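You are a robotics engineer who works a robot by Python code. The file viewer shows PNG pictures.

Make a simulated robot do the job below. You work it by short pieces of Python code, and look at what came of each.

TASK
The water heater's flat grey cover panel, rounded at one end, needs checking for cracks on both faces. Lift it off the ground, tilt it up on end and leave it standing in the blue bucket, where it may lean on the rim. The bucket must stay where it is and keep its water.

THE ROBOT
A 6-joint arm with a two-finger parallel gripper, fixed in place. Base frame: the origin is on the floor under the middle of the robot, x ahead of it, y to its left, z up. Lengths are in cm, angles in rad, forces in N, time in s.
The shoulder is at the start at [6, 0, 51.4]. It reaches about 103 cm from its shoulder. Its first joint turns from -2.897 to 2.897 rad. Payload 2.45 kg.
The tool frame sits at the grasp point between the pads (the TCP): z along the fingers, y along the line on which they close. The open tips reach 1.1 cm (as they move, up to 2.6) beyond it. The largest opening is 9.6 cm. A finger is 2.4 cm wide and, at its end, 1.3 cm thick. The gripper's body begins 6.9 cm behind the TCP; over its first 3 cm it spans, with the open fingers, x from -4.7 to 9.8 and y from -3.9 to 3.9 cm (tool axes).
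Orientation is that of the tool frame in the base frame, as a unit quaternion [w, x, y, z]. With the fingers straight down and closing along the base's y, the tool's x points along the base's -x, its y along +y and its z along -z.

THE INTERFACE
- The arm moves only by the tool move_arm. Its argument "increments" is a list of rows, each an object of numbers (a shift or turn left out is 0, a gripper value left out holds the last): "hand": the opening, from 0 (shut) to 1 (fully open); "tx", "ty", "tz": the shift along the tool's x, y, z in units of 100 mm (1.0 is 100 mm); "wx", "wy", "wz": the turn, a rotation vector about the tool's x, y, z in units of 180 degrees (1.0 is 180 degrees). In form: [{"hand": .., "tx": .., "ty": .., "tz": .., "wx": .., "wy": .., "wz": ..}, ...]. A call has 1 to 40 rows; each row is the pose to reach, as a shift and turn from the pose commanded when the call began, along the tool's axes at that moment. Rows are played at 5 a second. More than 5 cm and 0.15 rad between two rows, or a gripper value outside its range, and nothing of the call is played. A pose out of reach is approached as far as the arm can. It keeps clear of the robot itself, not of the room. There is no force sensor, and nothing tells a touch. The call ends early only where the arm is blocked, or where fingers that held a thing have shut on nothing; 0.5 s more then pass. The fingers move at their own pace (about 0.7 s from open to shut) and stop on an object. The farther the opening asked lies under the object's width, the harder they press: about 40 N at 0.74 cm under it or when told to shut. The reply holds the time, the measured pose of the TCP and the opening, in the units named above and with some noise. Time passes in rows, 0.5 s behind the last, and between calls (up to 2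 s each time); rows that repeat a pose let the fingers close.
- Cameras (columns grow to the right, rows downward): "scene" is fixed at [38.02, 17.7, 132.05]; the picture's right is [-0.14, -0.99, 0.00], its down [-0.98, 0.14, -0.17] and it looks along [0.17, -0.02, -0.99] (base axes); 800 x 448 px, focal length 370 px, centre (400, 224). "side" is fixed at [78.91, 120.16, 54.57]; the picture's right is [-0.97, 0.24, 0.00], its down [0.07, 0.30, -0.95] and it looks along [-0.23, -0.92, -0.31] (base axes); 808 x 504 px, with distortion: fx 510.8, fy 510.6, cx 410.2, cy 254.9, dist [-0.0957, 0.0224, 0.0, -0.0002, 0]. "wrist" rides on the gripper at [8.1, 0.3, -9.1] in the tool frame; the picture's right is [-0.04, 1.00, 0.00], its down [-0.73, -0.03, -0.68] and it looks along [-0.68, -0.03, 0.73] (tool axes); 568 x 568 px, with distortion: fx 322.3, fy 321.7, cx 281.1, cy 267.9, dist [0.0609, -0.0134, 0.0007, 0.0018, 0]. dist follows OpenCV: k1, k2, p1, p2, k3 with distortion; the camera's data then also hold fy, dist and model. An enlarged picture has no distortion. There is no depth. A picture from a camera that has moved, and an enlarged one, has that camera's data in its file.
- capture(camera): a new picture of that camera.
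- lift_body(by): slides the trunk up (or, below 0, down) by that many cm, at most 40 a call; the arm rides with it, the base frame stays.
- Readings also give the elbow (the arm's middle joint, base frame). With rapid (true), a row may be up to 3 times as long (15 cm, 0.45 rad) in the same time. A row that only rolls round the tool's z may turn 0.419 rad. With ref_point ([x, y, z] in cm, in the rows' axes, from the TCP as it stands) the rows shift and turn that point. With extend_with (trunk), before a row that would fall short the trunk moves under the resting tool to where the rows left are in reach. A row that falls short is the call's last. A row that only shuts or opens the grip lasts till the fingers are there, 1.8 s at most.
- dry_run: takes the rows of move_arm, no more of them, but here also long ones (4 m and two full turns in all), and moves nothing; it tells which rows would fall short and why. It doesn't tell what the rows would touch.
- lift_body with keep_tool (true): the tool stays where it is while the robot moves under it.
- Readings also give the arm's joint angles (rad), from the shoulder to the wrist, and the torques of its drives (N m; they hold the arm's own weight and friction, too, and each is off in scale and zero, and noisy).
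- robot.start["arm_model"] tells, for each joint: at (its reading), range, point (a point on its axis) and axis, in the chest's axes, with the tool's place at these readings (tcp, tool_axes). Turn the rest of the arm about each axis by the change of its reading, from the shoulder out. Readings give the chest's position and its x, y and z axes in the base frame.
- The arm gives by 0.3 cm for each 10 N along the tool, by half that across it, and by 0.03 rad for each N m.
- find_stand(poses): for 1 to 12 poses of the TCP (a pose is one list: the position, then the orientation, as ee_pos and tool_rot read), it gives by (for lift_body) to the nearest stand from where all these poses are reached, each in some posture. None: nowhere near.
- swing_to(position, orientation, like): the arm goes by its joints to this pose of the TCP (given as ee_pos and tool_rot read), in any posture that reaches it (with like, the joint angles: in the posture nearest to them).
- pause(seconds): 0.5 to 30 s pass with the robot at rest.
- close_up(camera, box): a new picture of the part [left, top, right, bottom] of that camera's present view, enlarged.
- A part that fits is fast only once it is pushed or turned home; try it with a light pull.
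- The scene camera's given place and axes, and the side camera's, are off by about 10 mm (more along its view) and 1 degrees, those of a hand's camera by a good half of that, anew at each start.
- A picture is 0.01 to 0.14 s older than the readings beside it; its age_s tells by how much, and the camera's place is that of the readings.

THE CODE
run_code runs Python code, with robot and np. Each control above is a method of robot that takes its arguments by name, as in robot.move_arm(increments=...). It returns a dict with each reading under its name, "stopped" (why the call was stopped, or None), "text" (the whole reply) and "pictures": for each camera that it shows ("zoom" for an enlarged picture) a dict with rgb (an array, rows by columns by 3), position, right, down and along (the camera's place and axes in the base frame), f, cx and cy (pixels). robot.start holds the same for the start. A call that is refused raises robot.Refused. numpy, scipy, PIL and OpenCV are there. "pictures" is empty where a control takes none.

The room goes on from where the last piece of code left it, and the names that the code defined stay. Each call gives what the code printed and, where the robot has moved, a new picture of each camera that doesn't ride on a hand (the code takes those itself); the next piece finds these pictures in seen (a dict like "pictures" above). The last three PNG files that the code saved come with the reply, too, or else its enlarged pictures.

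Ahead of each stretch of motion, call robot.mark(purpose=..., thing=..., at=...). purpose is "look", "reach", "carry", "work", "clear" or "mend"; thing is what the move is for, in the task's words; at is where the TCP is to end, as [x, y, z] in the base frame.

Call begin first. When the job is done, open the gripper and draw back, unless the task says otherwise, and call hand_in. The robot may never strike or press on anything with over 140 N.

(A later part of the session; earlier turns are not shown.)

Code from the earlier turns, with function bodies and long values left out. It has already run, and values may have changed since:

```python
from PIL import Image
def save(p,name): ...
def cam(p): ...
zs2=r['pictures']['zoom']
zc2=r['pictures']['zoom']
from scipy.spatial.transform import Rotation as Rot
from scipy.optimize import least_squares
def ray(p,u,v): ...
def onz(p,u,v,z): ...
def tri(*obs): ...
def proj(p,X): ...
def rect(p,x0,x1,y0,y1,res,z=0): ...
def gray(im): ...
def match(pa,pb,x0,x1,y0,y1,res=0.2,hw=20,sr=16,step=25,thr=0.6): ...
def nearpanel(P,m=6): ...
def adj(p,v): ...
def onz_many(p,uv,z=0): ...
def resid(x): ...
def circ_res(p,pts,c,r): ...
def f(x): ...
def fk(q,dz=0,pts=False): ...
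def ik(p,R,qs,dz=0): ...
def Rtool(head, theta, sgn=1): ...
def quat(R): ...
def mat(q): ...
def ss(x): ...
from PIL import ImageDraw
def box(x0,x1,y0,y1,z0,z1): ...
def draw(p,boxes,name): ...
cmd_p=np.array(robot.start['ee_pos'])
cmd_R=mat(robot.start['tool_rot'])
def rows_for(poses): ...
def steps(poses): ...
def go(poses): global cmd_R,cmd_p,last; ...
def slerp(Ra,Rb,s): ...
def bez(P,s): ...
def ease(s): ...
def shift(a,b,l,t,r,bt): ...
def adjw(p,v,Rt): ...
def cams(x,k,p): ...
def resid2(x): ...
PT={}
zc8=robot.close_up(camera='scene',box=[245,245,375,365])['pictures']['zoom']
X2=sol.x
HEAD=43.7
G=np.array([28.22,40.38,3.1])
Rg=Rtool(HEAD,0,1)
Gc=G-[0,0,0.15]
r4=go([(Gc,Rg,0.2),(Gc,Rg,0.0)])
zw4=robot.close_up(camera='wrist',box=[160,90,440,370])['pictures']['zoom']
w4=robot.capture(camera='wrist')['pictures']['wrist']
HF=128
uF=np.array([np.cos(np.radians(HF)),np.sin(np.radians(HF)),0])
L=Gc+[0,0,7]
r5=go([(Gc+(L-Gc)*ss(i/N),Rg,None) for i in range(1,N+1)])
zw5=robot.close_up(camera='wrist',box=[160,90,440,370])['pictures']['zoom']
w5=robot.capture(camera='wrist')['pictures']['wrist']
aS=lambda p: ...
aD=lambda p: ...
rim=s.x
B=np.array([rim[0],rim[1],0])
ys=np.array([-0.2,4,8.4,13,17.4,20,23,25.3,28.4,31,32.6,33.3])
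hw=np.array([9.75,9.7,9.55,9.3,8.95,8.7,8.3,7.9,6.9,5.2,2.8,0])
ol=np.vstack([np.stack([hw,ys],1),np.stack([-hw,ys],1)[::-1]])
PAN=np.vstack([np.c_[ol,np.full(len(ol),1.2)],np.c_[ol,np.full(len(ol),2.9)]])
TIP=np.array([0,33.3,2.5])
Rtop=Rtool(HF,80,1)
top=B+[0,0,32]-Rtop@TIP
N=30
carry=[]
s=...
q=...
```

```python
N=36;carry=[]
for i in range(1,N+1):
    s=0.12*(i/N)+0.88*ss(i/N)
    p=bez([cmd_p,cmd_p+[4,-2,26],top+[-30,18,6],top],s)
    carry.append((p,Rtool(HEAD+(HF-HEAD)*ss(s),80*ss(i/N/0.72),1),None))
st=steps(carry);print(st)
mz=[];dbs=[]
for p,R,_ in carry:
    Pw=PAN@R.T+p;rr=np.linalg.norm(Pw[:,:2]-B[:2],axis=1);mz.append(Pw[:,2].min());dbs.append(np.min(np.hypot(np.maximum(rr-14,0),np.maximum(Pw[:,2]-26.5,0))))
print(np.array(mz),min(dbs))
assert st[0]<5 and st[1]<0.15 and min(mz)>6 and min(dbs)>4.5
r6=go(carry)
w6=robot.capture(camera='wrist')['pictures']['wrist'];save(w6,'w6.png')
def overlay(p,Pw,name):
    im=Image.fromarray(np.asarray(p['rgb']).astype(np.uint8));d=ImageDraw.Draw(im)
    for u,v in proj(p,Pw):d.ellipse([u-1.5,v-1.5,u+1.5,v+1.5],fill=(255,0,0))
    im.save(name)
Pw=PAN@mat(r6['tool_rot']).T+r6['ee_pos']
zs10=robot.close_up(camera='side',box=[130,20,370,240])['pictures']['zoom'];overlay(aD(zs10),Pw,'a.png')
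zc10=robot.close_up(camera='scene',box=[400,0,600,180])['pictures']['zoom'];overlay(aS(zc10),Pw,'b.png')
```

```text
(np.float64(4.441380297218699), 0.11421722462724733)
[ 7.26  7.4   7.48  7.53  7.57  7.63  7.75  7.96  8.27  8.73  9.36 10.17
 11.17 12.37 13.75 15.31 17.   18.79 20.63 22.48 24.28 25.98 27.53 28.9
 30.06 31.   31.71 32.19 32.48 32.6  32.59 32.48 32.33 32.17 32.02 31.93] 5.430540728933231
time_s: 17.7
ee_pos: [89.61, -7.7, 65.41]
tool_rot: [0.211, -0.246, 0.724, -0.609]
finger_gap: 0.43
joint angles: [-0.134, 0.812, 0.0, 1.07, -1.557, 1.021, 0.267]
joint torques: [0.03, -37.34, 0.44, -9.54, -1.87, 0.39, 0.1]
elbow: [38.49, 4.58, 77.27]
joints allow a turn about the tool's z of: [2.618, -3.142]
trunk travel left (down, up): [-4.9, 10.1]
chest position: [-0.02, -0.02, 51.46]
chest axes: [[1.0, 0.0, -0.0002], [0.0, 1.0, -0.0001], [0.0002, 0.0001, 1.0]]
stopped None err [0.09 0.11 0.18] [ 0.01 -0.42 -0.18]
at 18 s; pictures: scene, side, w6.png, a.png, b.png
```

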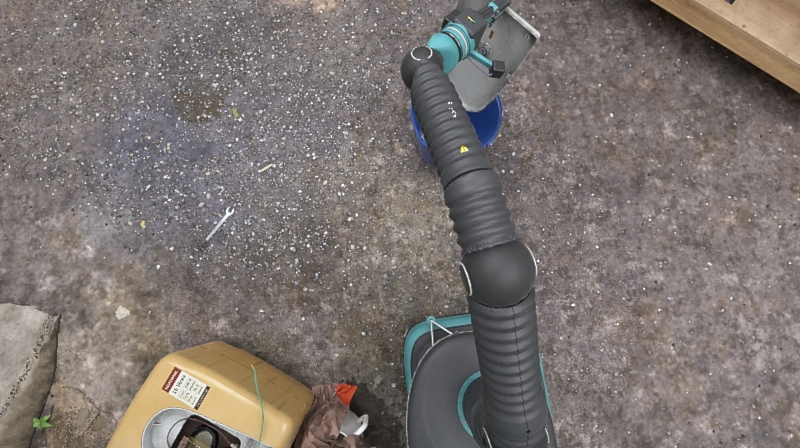

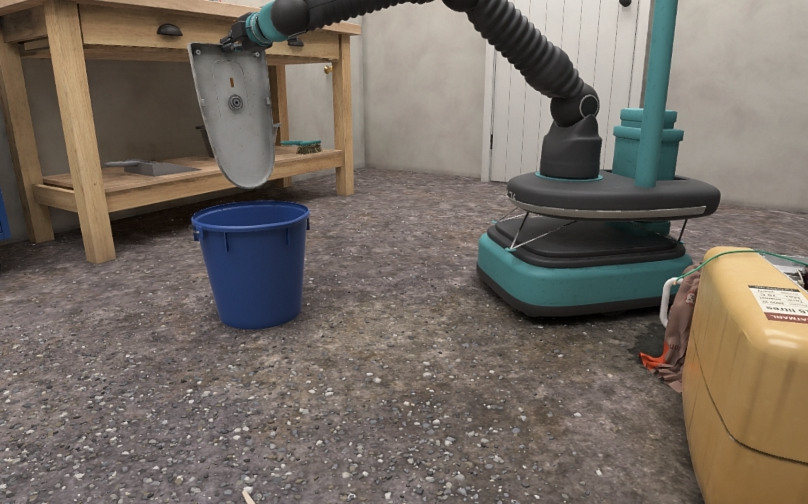

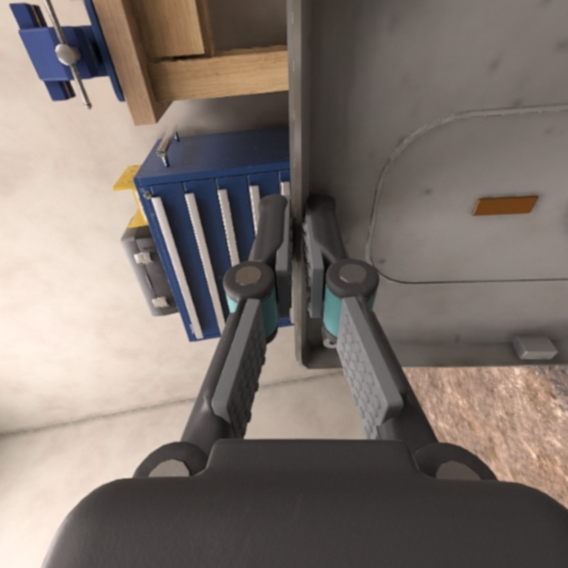

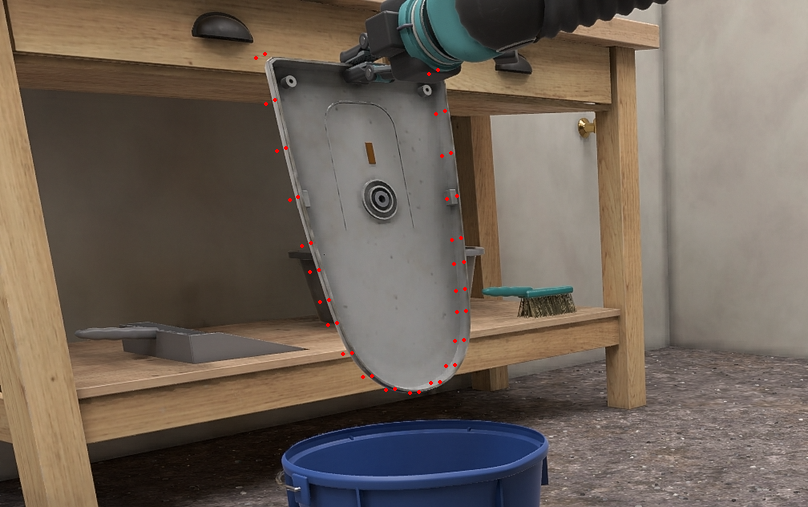

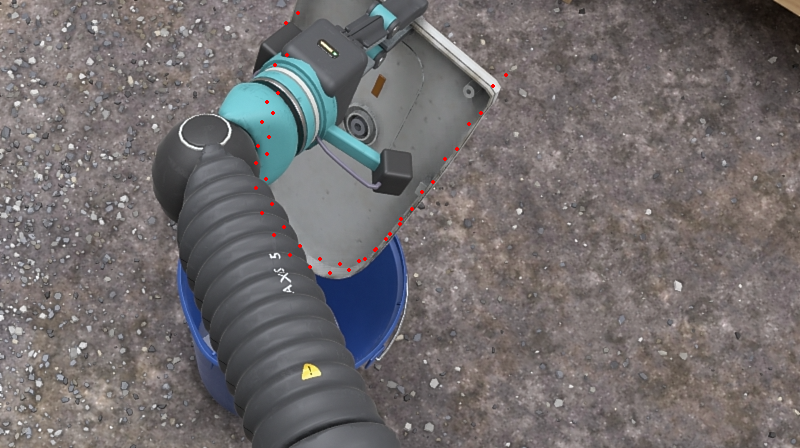

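```python
R4=mat(r4['tool_rot']);P4=np.array(r4['ee_pos']);R6=mat(r6['tool_rot']);P6=np.array(r6['ee_pos'])
print('fk',fk(r6['joint angles'])[0],P6,np.degrees(Rot.from_matrix(fk(r6['joint angles'])[1]@R6.T).as_rotvec()))
TL={k:R4.T@(PT[k]-P4) for k in('postL','postR','boss','orange')};print(TL)
held=[('D',zs10,'postL',290,81),('D',zs10,'postR',427,90),('D',zs10,'boss',382,199),('D',zs10,'orange',370,153),('S',zc10,'postR',468,91),('S',zc10,'orange',378,86),('S',zc10,'boss',357,125)]
for k in('postR','orange','boss'):
    P,e=tri(*[(cams(X2,c,p),u,v) for c,p,n_,u,v in held if n_==k]);print(k,P,R6@TL[k]+P6-P,np.array(e))
def resid3(x):
    r=[resid2(x)]
    for c,p,k,u,v in held:
        o_,d_=ray(cams(x,c,p),u,v);r.append(np.cross(R6@TL[k]+P6-o_,d_)/0.15)
    return np.concatenate(r)
sol=least_squares(resid3,X2,loss='soft_l1',x_scale=np.tile([1,1,1,.01,.01,.01],3));X3=sol.x
print(sol.cost,X3.reshape(3,6)[:,:3],np.degrees(X3.reshape(3,6)[:,3:]),sol.fun[-21:]*0.15)
aS=lambda p:adj(p,X3[:6]); aD=lambda p:adj(p,X3[6:12])
s=least_squares(f,[88,-6,26,13]);rim=s.x;print('rim',rim)
zs11=robot.close_up(camera='side',box=[170,130,330,240])['pictures']['zoom']
th=np.linspace(0,2*np.pi,40);ring=np.stack([rim[0]+rim[3]*np.cos(th),rim[1]+rim[3]*np.sin(th),np.full(40,rim[2])],1)
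overlay(aD(zs11),np.vstack([Pw,ring]),'a.png');overlay(aS(zc10),np.vstack([Pw,ring]),'b.png');overlay(aS(zc8),PAN@R4.T+P4,'c.png')
```

```text
fk [89.43 -7.85 65.46] [89.61 -7.7  65.41] [ 0.1   0.06 -0.11]
{'postL': array([-7.71,  1.8 ,  1.69]), 'postR': array([7.85, 1.72, 1.66]), 'boss': array([ 0.17, 12.94,  2.17]), 'orange': array([0.2 , 8.22, 2.61])}
postR [ 83.91 -13.57  63.26] [ 0.33 -0.    0.12] [0.01 0.01]
orange [89.94 -8.84 56.7 ] [0.27 0.11 0.17] [0.04 0.04]
boss [89.22 -7.82 52.2 ] [0.29 0.1  0.09] [0.07 0.07]
30.831548235872994 [[ 0.63  0.74 -0.81]
 [-0.36  0.64 -0.17]
 [-0.43 -0.49  0.14]] [[ 0.22  0.4   0.6 ]
 [-0.16  0.22  0.25]
 [ 0.7   0.02 -0.01]] [ 0.1   0.02  0.01  0.03 -0.   -0.05  0.05  0.01 -0.09  0.06  0.01  0.02
  0.06  0.05  0.01  0.    0.07 -0.02 -0.02 -0.06  0.01]
rim [87.73 -5.13 26.36 13.95]
at 18 s; pictures: a.png, b.png, c.png
```

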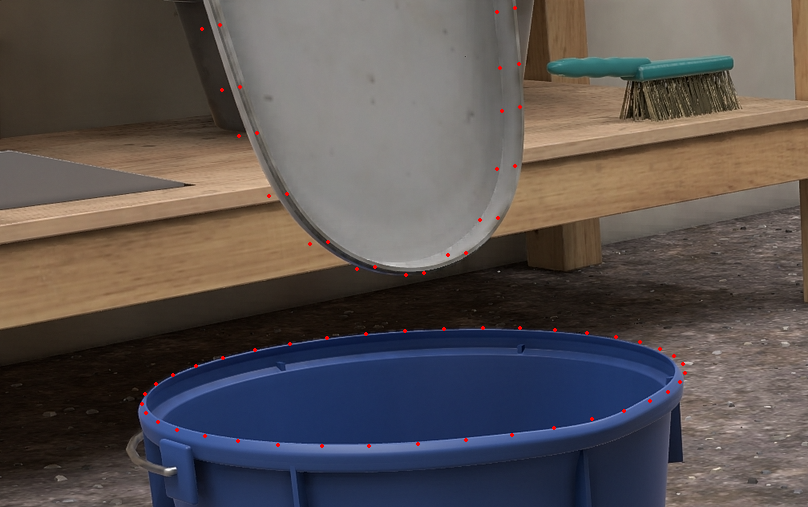

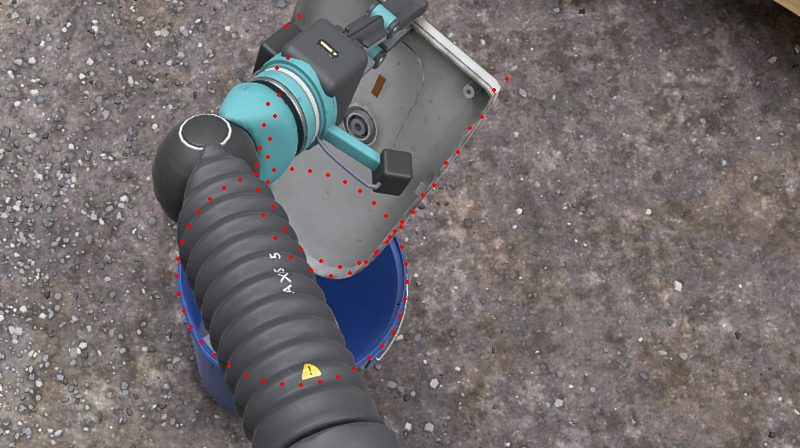

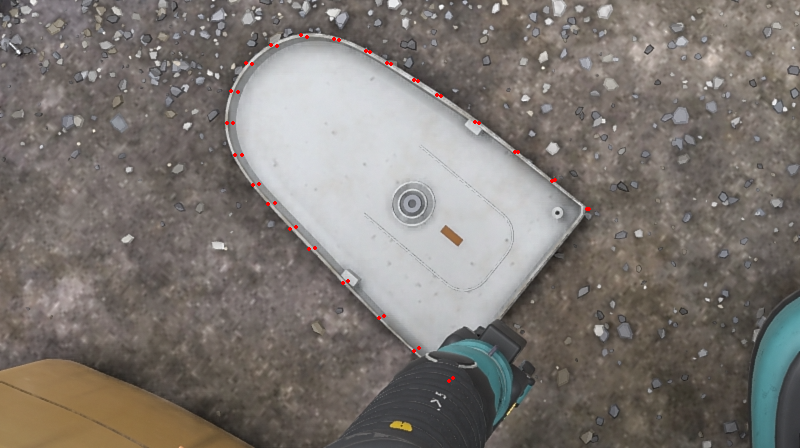

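```python
B=np.array([rim[0],rim[1],0])
for z in (0,0.5,1,1.5):
    pw=onz_many(aS(zc2),[(275,240),(310,215),(350,207),(400,217),(440,255),(452,300)],z)
    d=np.linalg.norm(pw[:,:2]-B[:2],axis=1);print('floor',z,d.mean().round(2),d.std().round(3))
ys=np.array([-0.2,4,6,7,8.4,13,17.4,20,23,25.3,28.5,31.2,32.9,33.6]);hw=np.array([9.75,9.7,9.67,9.65,9.6,9.4,9.05,8.8,8.45,8.05,7.05,5.3,2.8,0])
ol=np.vstack([np.stack([hw,ys],1),np.stack([-hw,ys],1)[::-1]]);ol[:,0]+=0.07+0.006*ol[:,1]
oi=(ol-[0,16.7])*[0.96,0.976]+[0,16.7]
PAN=np.vstack([np.c_[ol,np.full(len(ol),1.2)],np.c_[ol,np.full(len(ol),2.4)],np.c_[oi,np.full(len(ol),2.9)]])
TIP=np.array([0.25,33.6,2.4])
def gap(p,R):
    Pw=PAN@R.T+p;m=Pw[:,2]<26.5
    if not m.any():return 99
    rr=np.linalg.norm(Pw[m,:2]-B[:2],axis=1);return np.min(10.54+(Pw[m,2]-4)*2.56/21-rr)
for off in(1,1.5,2,2.5):
    print(off,[(th_,round(gap(B-off*uF+[0,0,0.7]-Rtool(HF,th_,1)@TIP,Rtool(HF,th_,1)),2)) for th_ in(73,74,75,76,77,78)])
RF=Rtool(HF,76,1);tipF=B-2*uF+[0,0,0.75];PF=tipF-RF@TIP;print(PF)
tip0=cmd_R@TIP+cmd_p;N=16;down=[]
for i in range(1,N+1):
    s=ss((i/N)**0.85);R=slerp(cmd_R,RF,s);tp=tip0+(tipF-tip0)*np.array([s,s,s]);down.append((tp-R@TIP,R,None))
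print(steps(down),[round(gap(p,R),1) for p,R,_ in down],[round((R@TIP+p)[2],1) for p,R,_ in down])
print(ik(PF,RF,r6['joint angles']))
```

```text
floor 0 10.82 0.329
floor 0.5 10.63 0.285
floor 1 10.44 0.242
floor 1.5 10.25 0.201
1 [(73, np.float64(0.05)), (74, np.float64(0.36)), (75, np.float64(0.68)), (76, np.float64(0.98)), (77, np.float64(1.28)), (78, np.float64(1.56))]
1.5 [(73, np.float64(-0.31)), (74, np.float64(0.02)), (75, np.float64(0.34)), (76, np.float64(0.65)), (77, np.float64(0.96)), (78, np.float64(1.26))]
2 [(73, np.float64(-0.67)), (74, np.float64(-0.34)), (75, np.float64(-0.01)), (76, np.float64(0.32)), (77, np.float64(0.63)), (78, np.float64(0.94))]
2.5 [(73, np.float64(-1.04)), (74, np.float64(-0.7)), (75, np.float64(-0.36)), (76, np.float64(-0.03)), (77, np.float64(0.29)), (78, np.float64(0.61))]
[ 92.73 -11.13  33.93]
(np.float64(2.867466744167466), 0.006329830716698088) [99, 99, 99, np.float64(9.9), np.float64(7.3), np.float64(5.5), np.float64(4.4), np.float64(3.8), np.float64(3.2), np.float64(2.6), np.float64(1.9), np.float64(1.6), np.float64(1.2), np.float64(0.6), np.float64(0.4), np.float64(0.3)] [np.float64(30.9), np.float64(29.3), np.float64(27.2), np.float64(24.7), np.float64(22.0), np.float64(19.3), np.float64(16.5), np.float64(13.7), np.float64(11.1), np.float64(8.6), np.float64(6.4), np.float64(4.5), np.float64(2.9), np.float64(1.7), np.float64(1.0), np.float64(0.8)]
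(array([-0.08,  1.28,  0.  ,  0.95, -1.74,  0.96,  0.64]), np.float64(2.90656612176844e-12))
at 18 s; pictures: none, as the robot has not moved
```

```python
tipF=B-1.7*uF+[-0.1,-0.05,0.6];PF=tipF-RF@TIP;down=[]
for i in range(1,N+1):
    s=ss((i/N)**0.85);R=slerp(cmd_R,RF,s);tp=tip0+(tipF-tip0)*s;down.append((tp-R@TIP,R,None))
robot.mark(purpose='carry',thing='grey cover panel',at=PF.tolist())
r7=go(down)
R7=mat(r7['tool_rot']);P7=np.array(r7['ee_pos']);print('tip',R7@TIP+P7,'gap',gap(P7,R7),'tool x',R7[:,0].round(3).tolist())
w7=robot.capture(camera='wrist')['pictures']['wrist'];save(w7,'w7.png')
zs12=robot.close_up(camera='side',box=[150,140,350,340])['pictures']['zoom'];save(zs12,'a.png')
zc12=robot.close_up(camera='scene',box=[395,50,525,170])['pictures']['zoom'];save(zc12,'b.png')
```

```text
time_s: 21.3
ee_pos: [92.54, -10.83, 33.91]
tool_rot: [0.203, -0.255, 0.745, -0.582]
finger_gap: 0.43
joint angles: [-0.082, 1.269, 0.0, 0.974, -1.749, 0.967, 0.66]
joint torques: [0.09, -40.41, 0.54, -8.69, -1.4, 1.01, 0.1]
elbow: [46.87, 3.65, 60.1]
joints allow a turn about the tool's z of: [2.269, -3.665]
trunk travel left (down, up): [-4.9, 10.1]
chest position: [-0.02, -0.02, 51.46]
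chest axes: [[1.0, 0.0, -0.0002], [0.0, 1.0, -0.0001], [0.0002, 0.0001, 1.0]]
stopped None err [0.09 0.11 0.13] [ 0.12 -0.32  0.04]
tip [88.95 -6.35  0.72] gap 0.504664932156393 tool x [-0.788, -0.616, -0.006]
at 21 s; pictures: scene, side, w7.png, a.png, b.png
```

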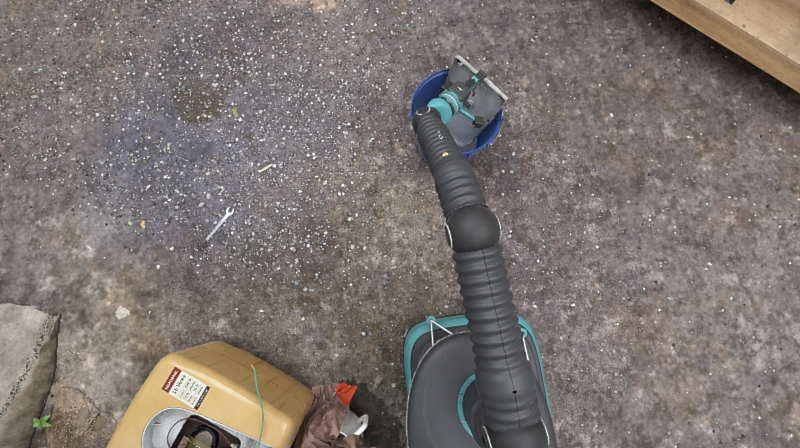

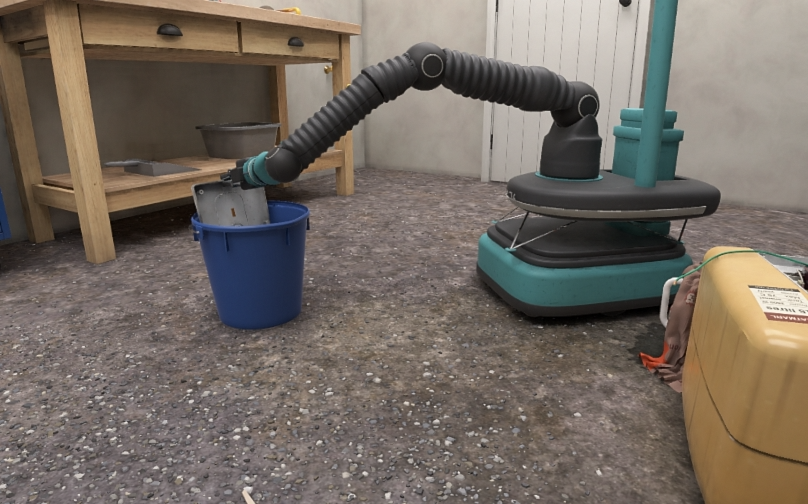

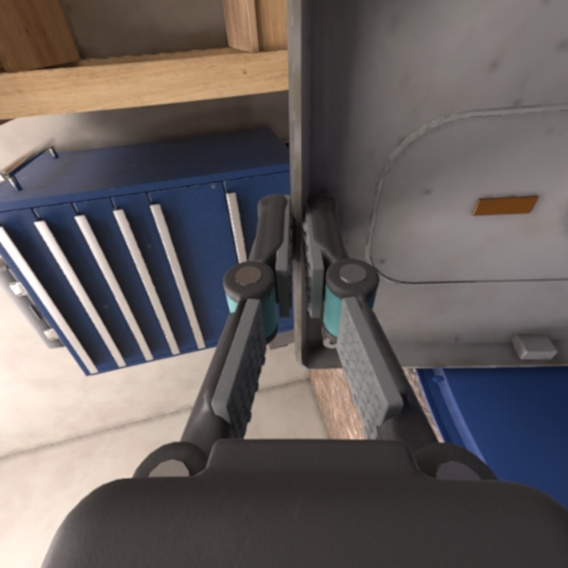

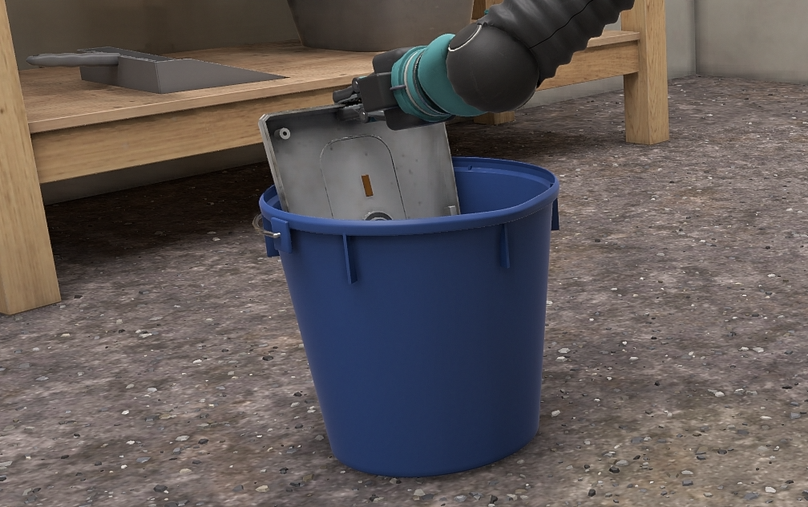

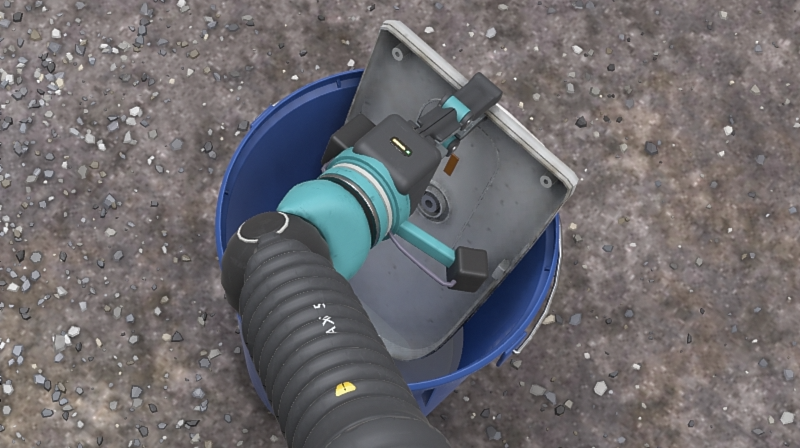

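```python
RF2=Rtool(HF,75.1,1);tipF2=tipF-[0,0,0.42];PF2=tipF2-RF2@TIP
r8=go([((cmd_p+PF2)/2,slerp(cmd_R,RF2,.5),None),(PF2,RF2,None)])
R8=mat(r8['tool_rot']);P8=np.array(r8['ee_pos']);print('tip',R8@TIP+P8,'gap',gap(P8,R8))
w8=robot.capture(camera='wrist')['pictures']['wrist'];save(w8,'w8.png')
print('orange shift',shift(w7,w8,472,174,536,238))
zc13=robot.close_up(camera='scene',box=[395,50,525,170])['pictures']['zoom'];save(zc13,'b.png')
zs13=robot.close_up(camera='side',box=[150,140,350,340])['pictures']['zoom'];print('bucket shift',shift(zs12,zs13,470,200,534,264))
```

```text
time_s: 22.2
ee_pos: [92.89, -11.21, 33.46]
tool_rot: [0.201, -0.256, 0.749, -0.578]
finger_gap: 0.43
joint angles: [-0.077, 1.283, 0.0, 0.946, -1.731, 0.953, 0.637]
joint torques: [-0.74, -40.57, 0.03, -8.79, -1.31, 1.1, 0.08]
elbow: [46.71, 3.05, 59.6]
joints allow a turn about the tool's z of: [2.269, -3.491]
trunk travel left (down, up): [-4.9, 10.1]
chest position: [-0.02, -0.02, 51.46]
chest axes: [[1.0, 0.0, -0.0002], [0.0, 1.0, -0.0001], [0.0002, 0.0001, 1.0]]
stopped None err [0.12 0.14 0.19] [-0.07 -0.43 -0.03]
tip [89.05 -6.42  0.34] gap 0.12689963507900437
orange shift ((0.08390018111415287, -0.08898483835930193), 0.9718811565544456)
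bucket shift ((-0.11467479069180087, 0.02515409703152116), 0.9795902697369456)
at 22 s; pictures: scene, side, w8.png, b.png
```

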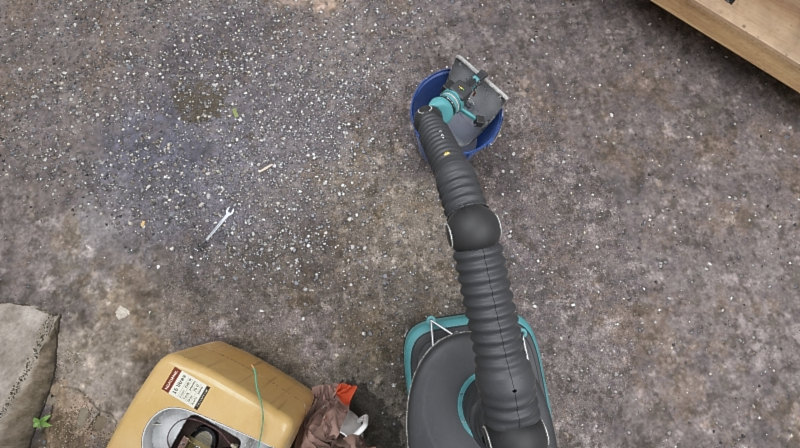

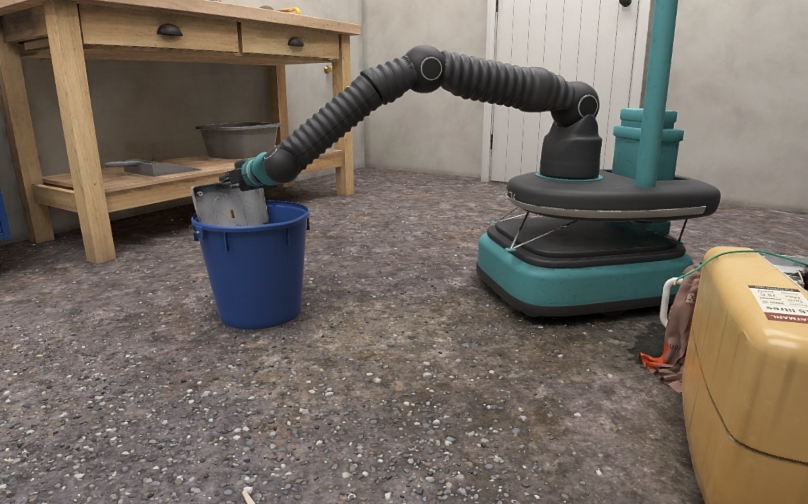

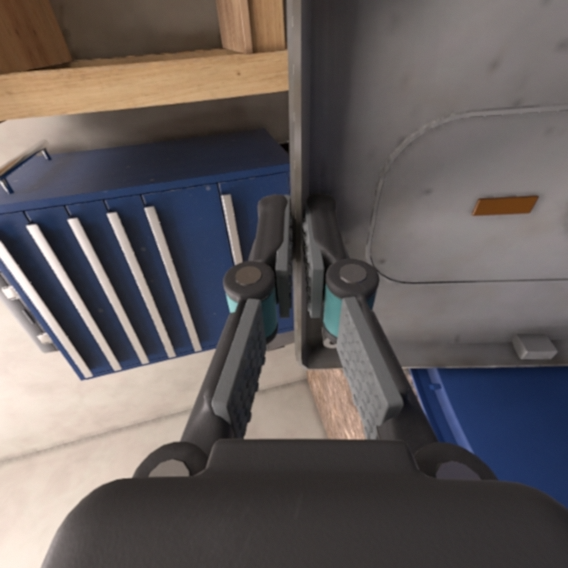

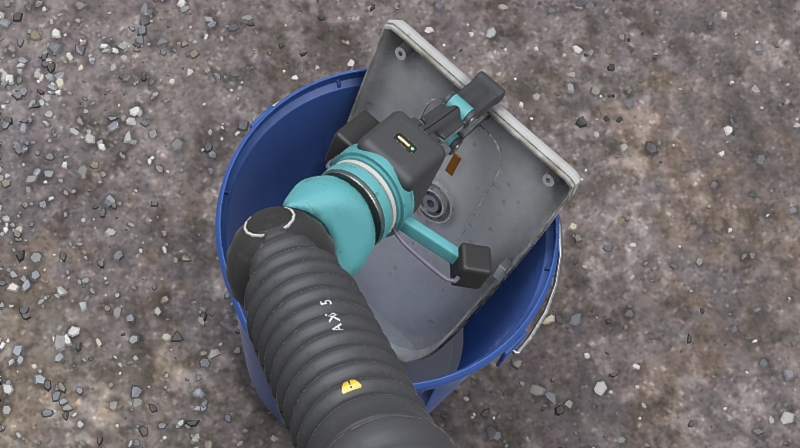

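```python
zt_=RF2[:,2];END=PF2-16*zt_+[0,0,11]
robot.mark(purpose='clear',thing='grey cover panel',at=END.tolist())
N=12
out=[(PF2,RF2,0.16),(PF2,RF2,0.32)]+[(bez([PF2,PF2-9*zt_,END],ss(i/N)),RF2,0.32+0.68*ss(i/N*1.1)) for i in range(1,N+1)]
print(steps(out),ik(END,RF2,r8['joint angles']))
r9=go(out)
zs14=robot.close_up(camera='side',box=[150,140,350,340])['pictures']['zoom'];save(zs14,'a.png')
zc14=robot.close_up(camera='scene',box=[395,50,525,170])['pictures']['zoom'];save(zc14,'b.png')
w9=robot.capture(camera='wrist')['pictures']['wrist'];save(w9,'w9.png')
```

```text
(np.float64(2.8065093916480914), 0.0) (array([-0.27,  0.87,  0.  ,  1.39, -1.61,  1.11,  0.65]), np.float64(2.5405430910074715e-15))
time_s: 26.3
ee_pos: [83.3, 1.0, 48.46]
tool_rot: [0.201, -0.258, 0.748, -0.578]
finger_gap: 9.48
joint angles: [-0.271, 0.864, 0.0, 1.395, -1.62, 1.108, 0.651]
joint torques: [-0.07, -35.14, 0.32, -8.3, -1.25, 0.98, 0.12]
elbow: [38.83, 9.23, 75.45]
joints allow a turn about the tool's z of: [2.269, -3.665]
trunk travel left (down, up): [-4.9, 10.1]
chest position: [-0.02, -0.02, 51.46]
chest axes: [[1.0, 0.0, -0.0001], [0.0, 1.0, -0.0002], [0.0001, 0.0002, 1.0]]
stopped None err [0.05 0.17 0.08] [-0.18 -0.32  0.17]
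at 26 s; pictures: scene, side, a.png, b.png, w9.png
```

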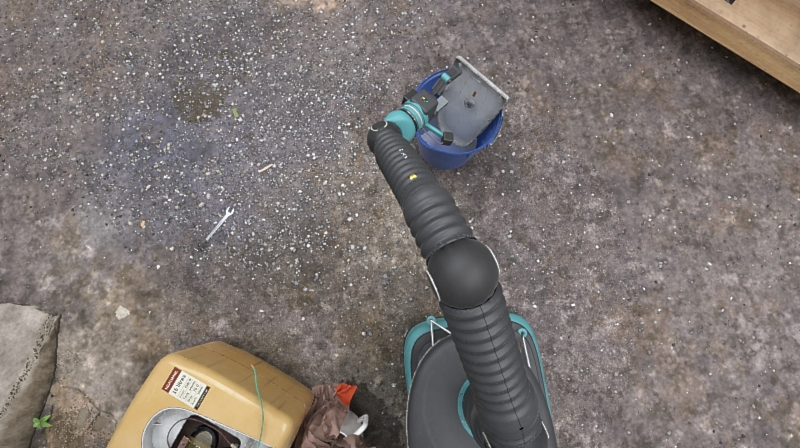

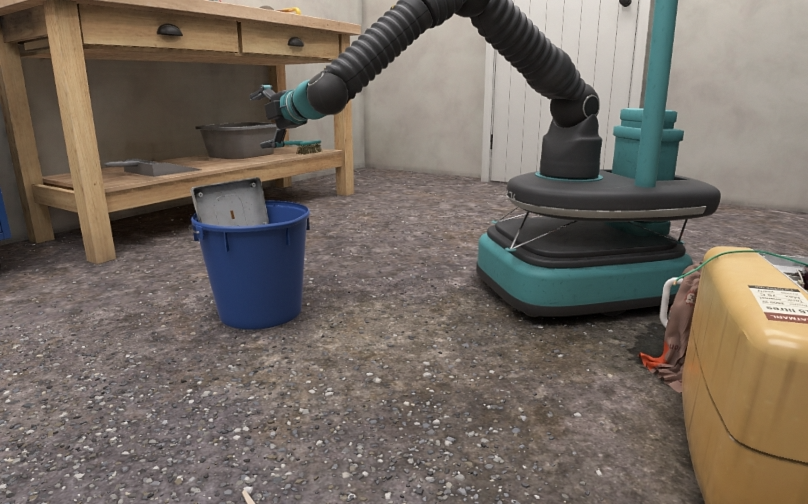

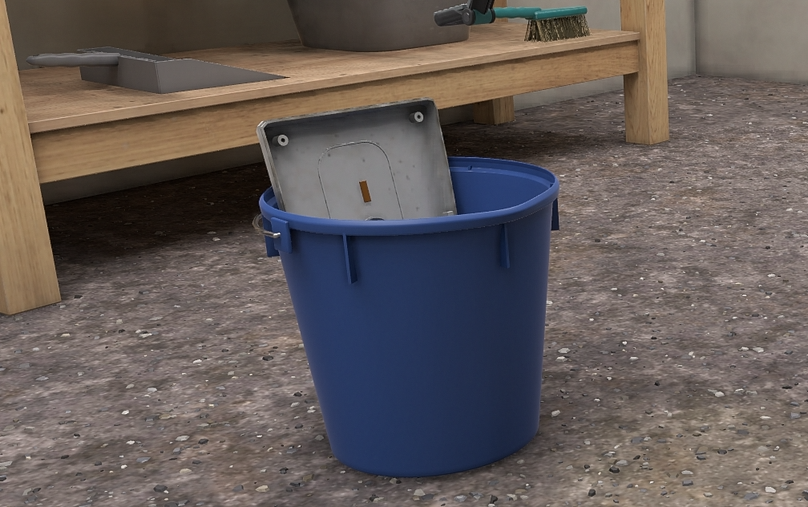

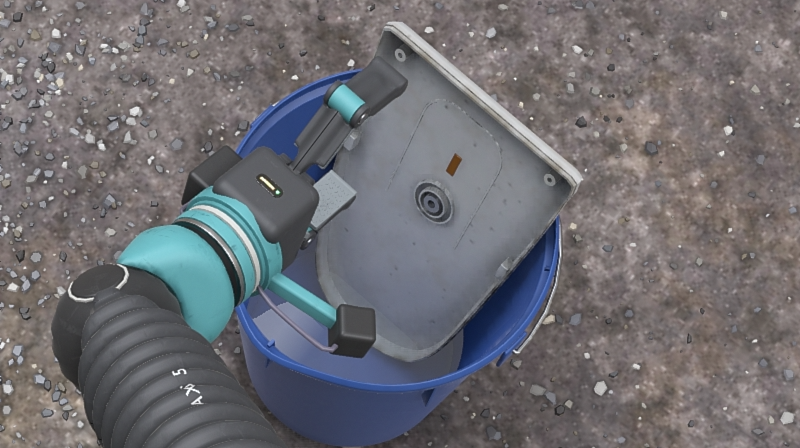

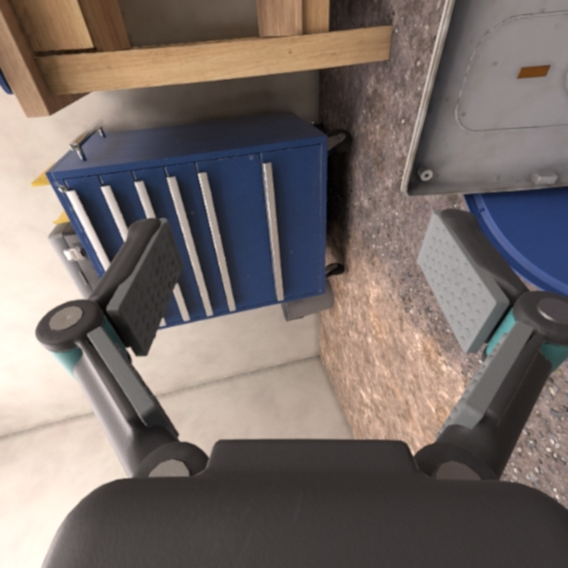

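```python
robot.pause(seconds=2)
zs15=robot.close_up(camera='side',box=[150,140,350,340])['pictures']['zoom']
zc15=robot.close_up(camera='scene',box=[395,50,525,170])['pictures']['zoom'];save(zc15,'b.png')
print('panel drift px',shift(zs14,zs15,300,110,428,206),shift(zc14,zc15,410,130,506,226))
pl=tri((aD(zs14),282,140),(aS(zc14),400,55))[0];pr=tri((aD(zs14),418,117),(aS(zc14),549,180))[0];og=tri((aD(zs14),365,191),(aS(zc14),454,164))[0]
print(pl,pr,og)
fo=[(aD(zs14),'postL',282,140),(aD(zs14),'postR',418,117),(aD(zs14),'orange',365,191),(aS(zc14),'postL',400,55),(aS(zc14),'postR',549,180),(aS(zc14),'orange',454,164),(aS(zc14),'boss',431,203)]
s=least_squares(lambda x:np.concatenate([proj(c,Rot.from_rotvec(x[3:]).as_matrix()@R8@TL[k]+P8+x[:3])[0]-[u,v] for c,k,u,v in fo]),np.zeros(6))
Re=Rot.from_rotvec(s.x[3:]).as_matrix()@R8;print('lean',np.degrees(np.arccos(-Re[2,1])),'tip',Re@TIP+P8+s.x[:3])
zb=robot.close_up(camera='side',box=[160,190,340,340])['pictures']['zoom'];print('bucket since start px',shift(zs2,zb,490,80,618,208),shift(zs2,zb,270,110,398,238))
```

```text
panel drift px ((0.0076337818036051885, -0.008981997414061027), 1.0054989173853148) ((-0.027333706975667837, -0.011075585424002554), 0.9822532266585363)
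[99.71 -7.4  30.91] [ 87.62 -17.15  31.01] [ 93.19 -11.9   24.53]
lean 13.538889172547865 tip [89.29 -7.11 -0.15]
bucket since start px ((0.01063370969918509, -0.03551689679784431), 0.976771073997952) ((-0.2718879941844108, -0.16057666617211908), 0.4603115676436573)
at 28 s; pictures: scene, side, b.png
```

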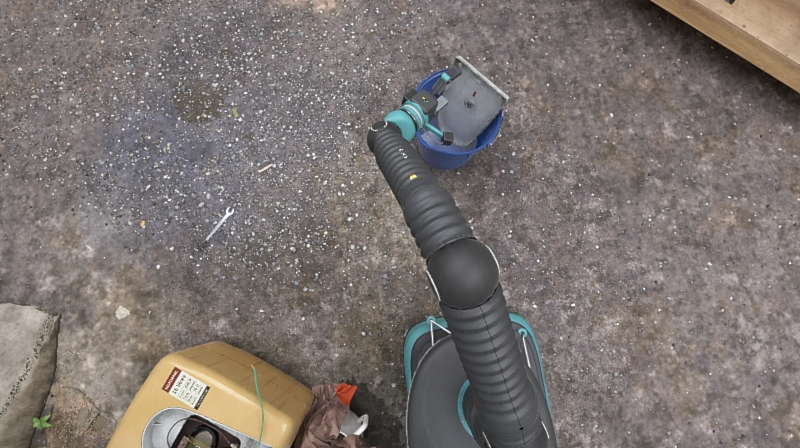

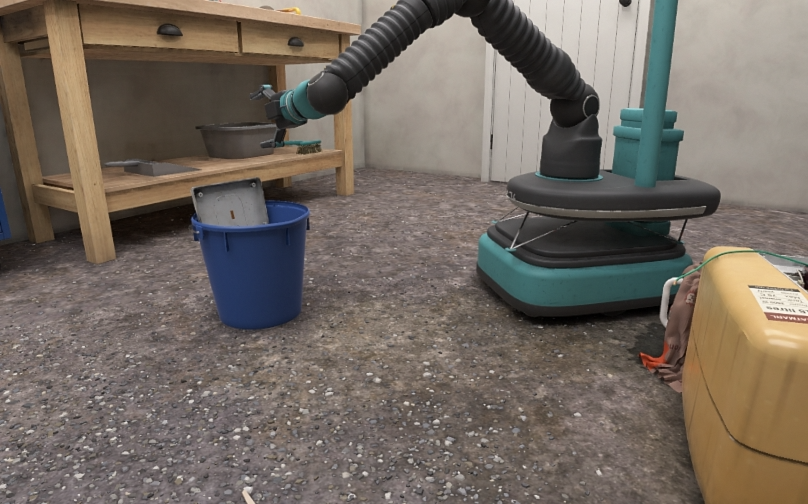

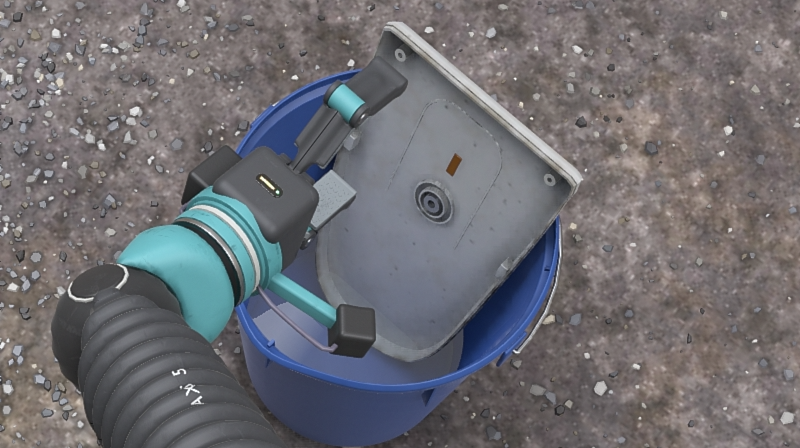

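Request:
hand_in()

```text
Handed in.
```

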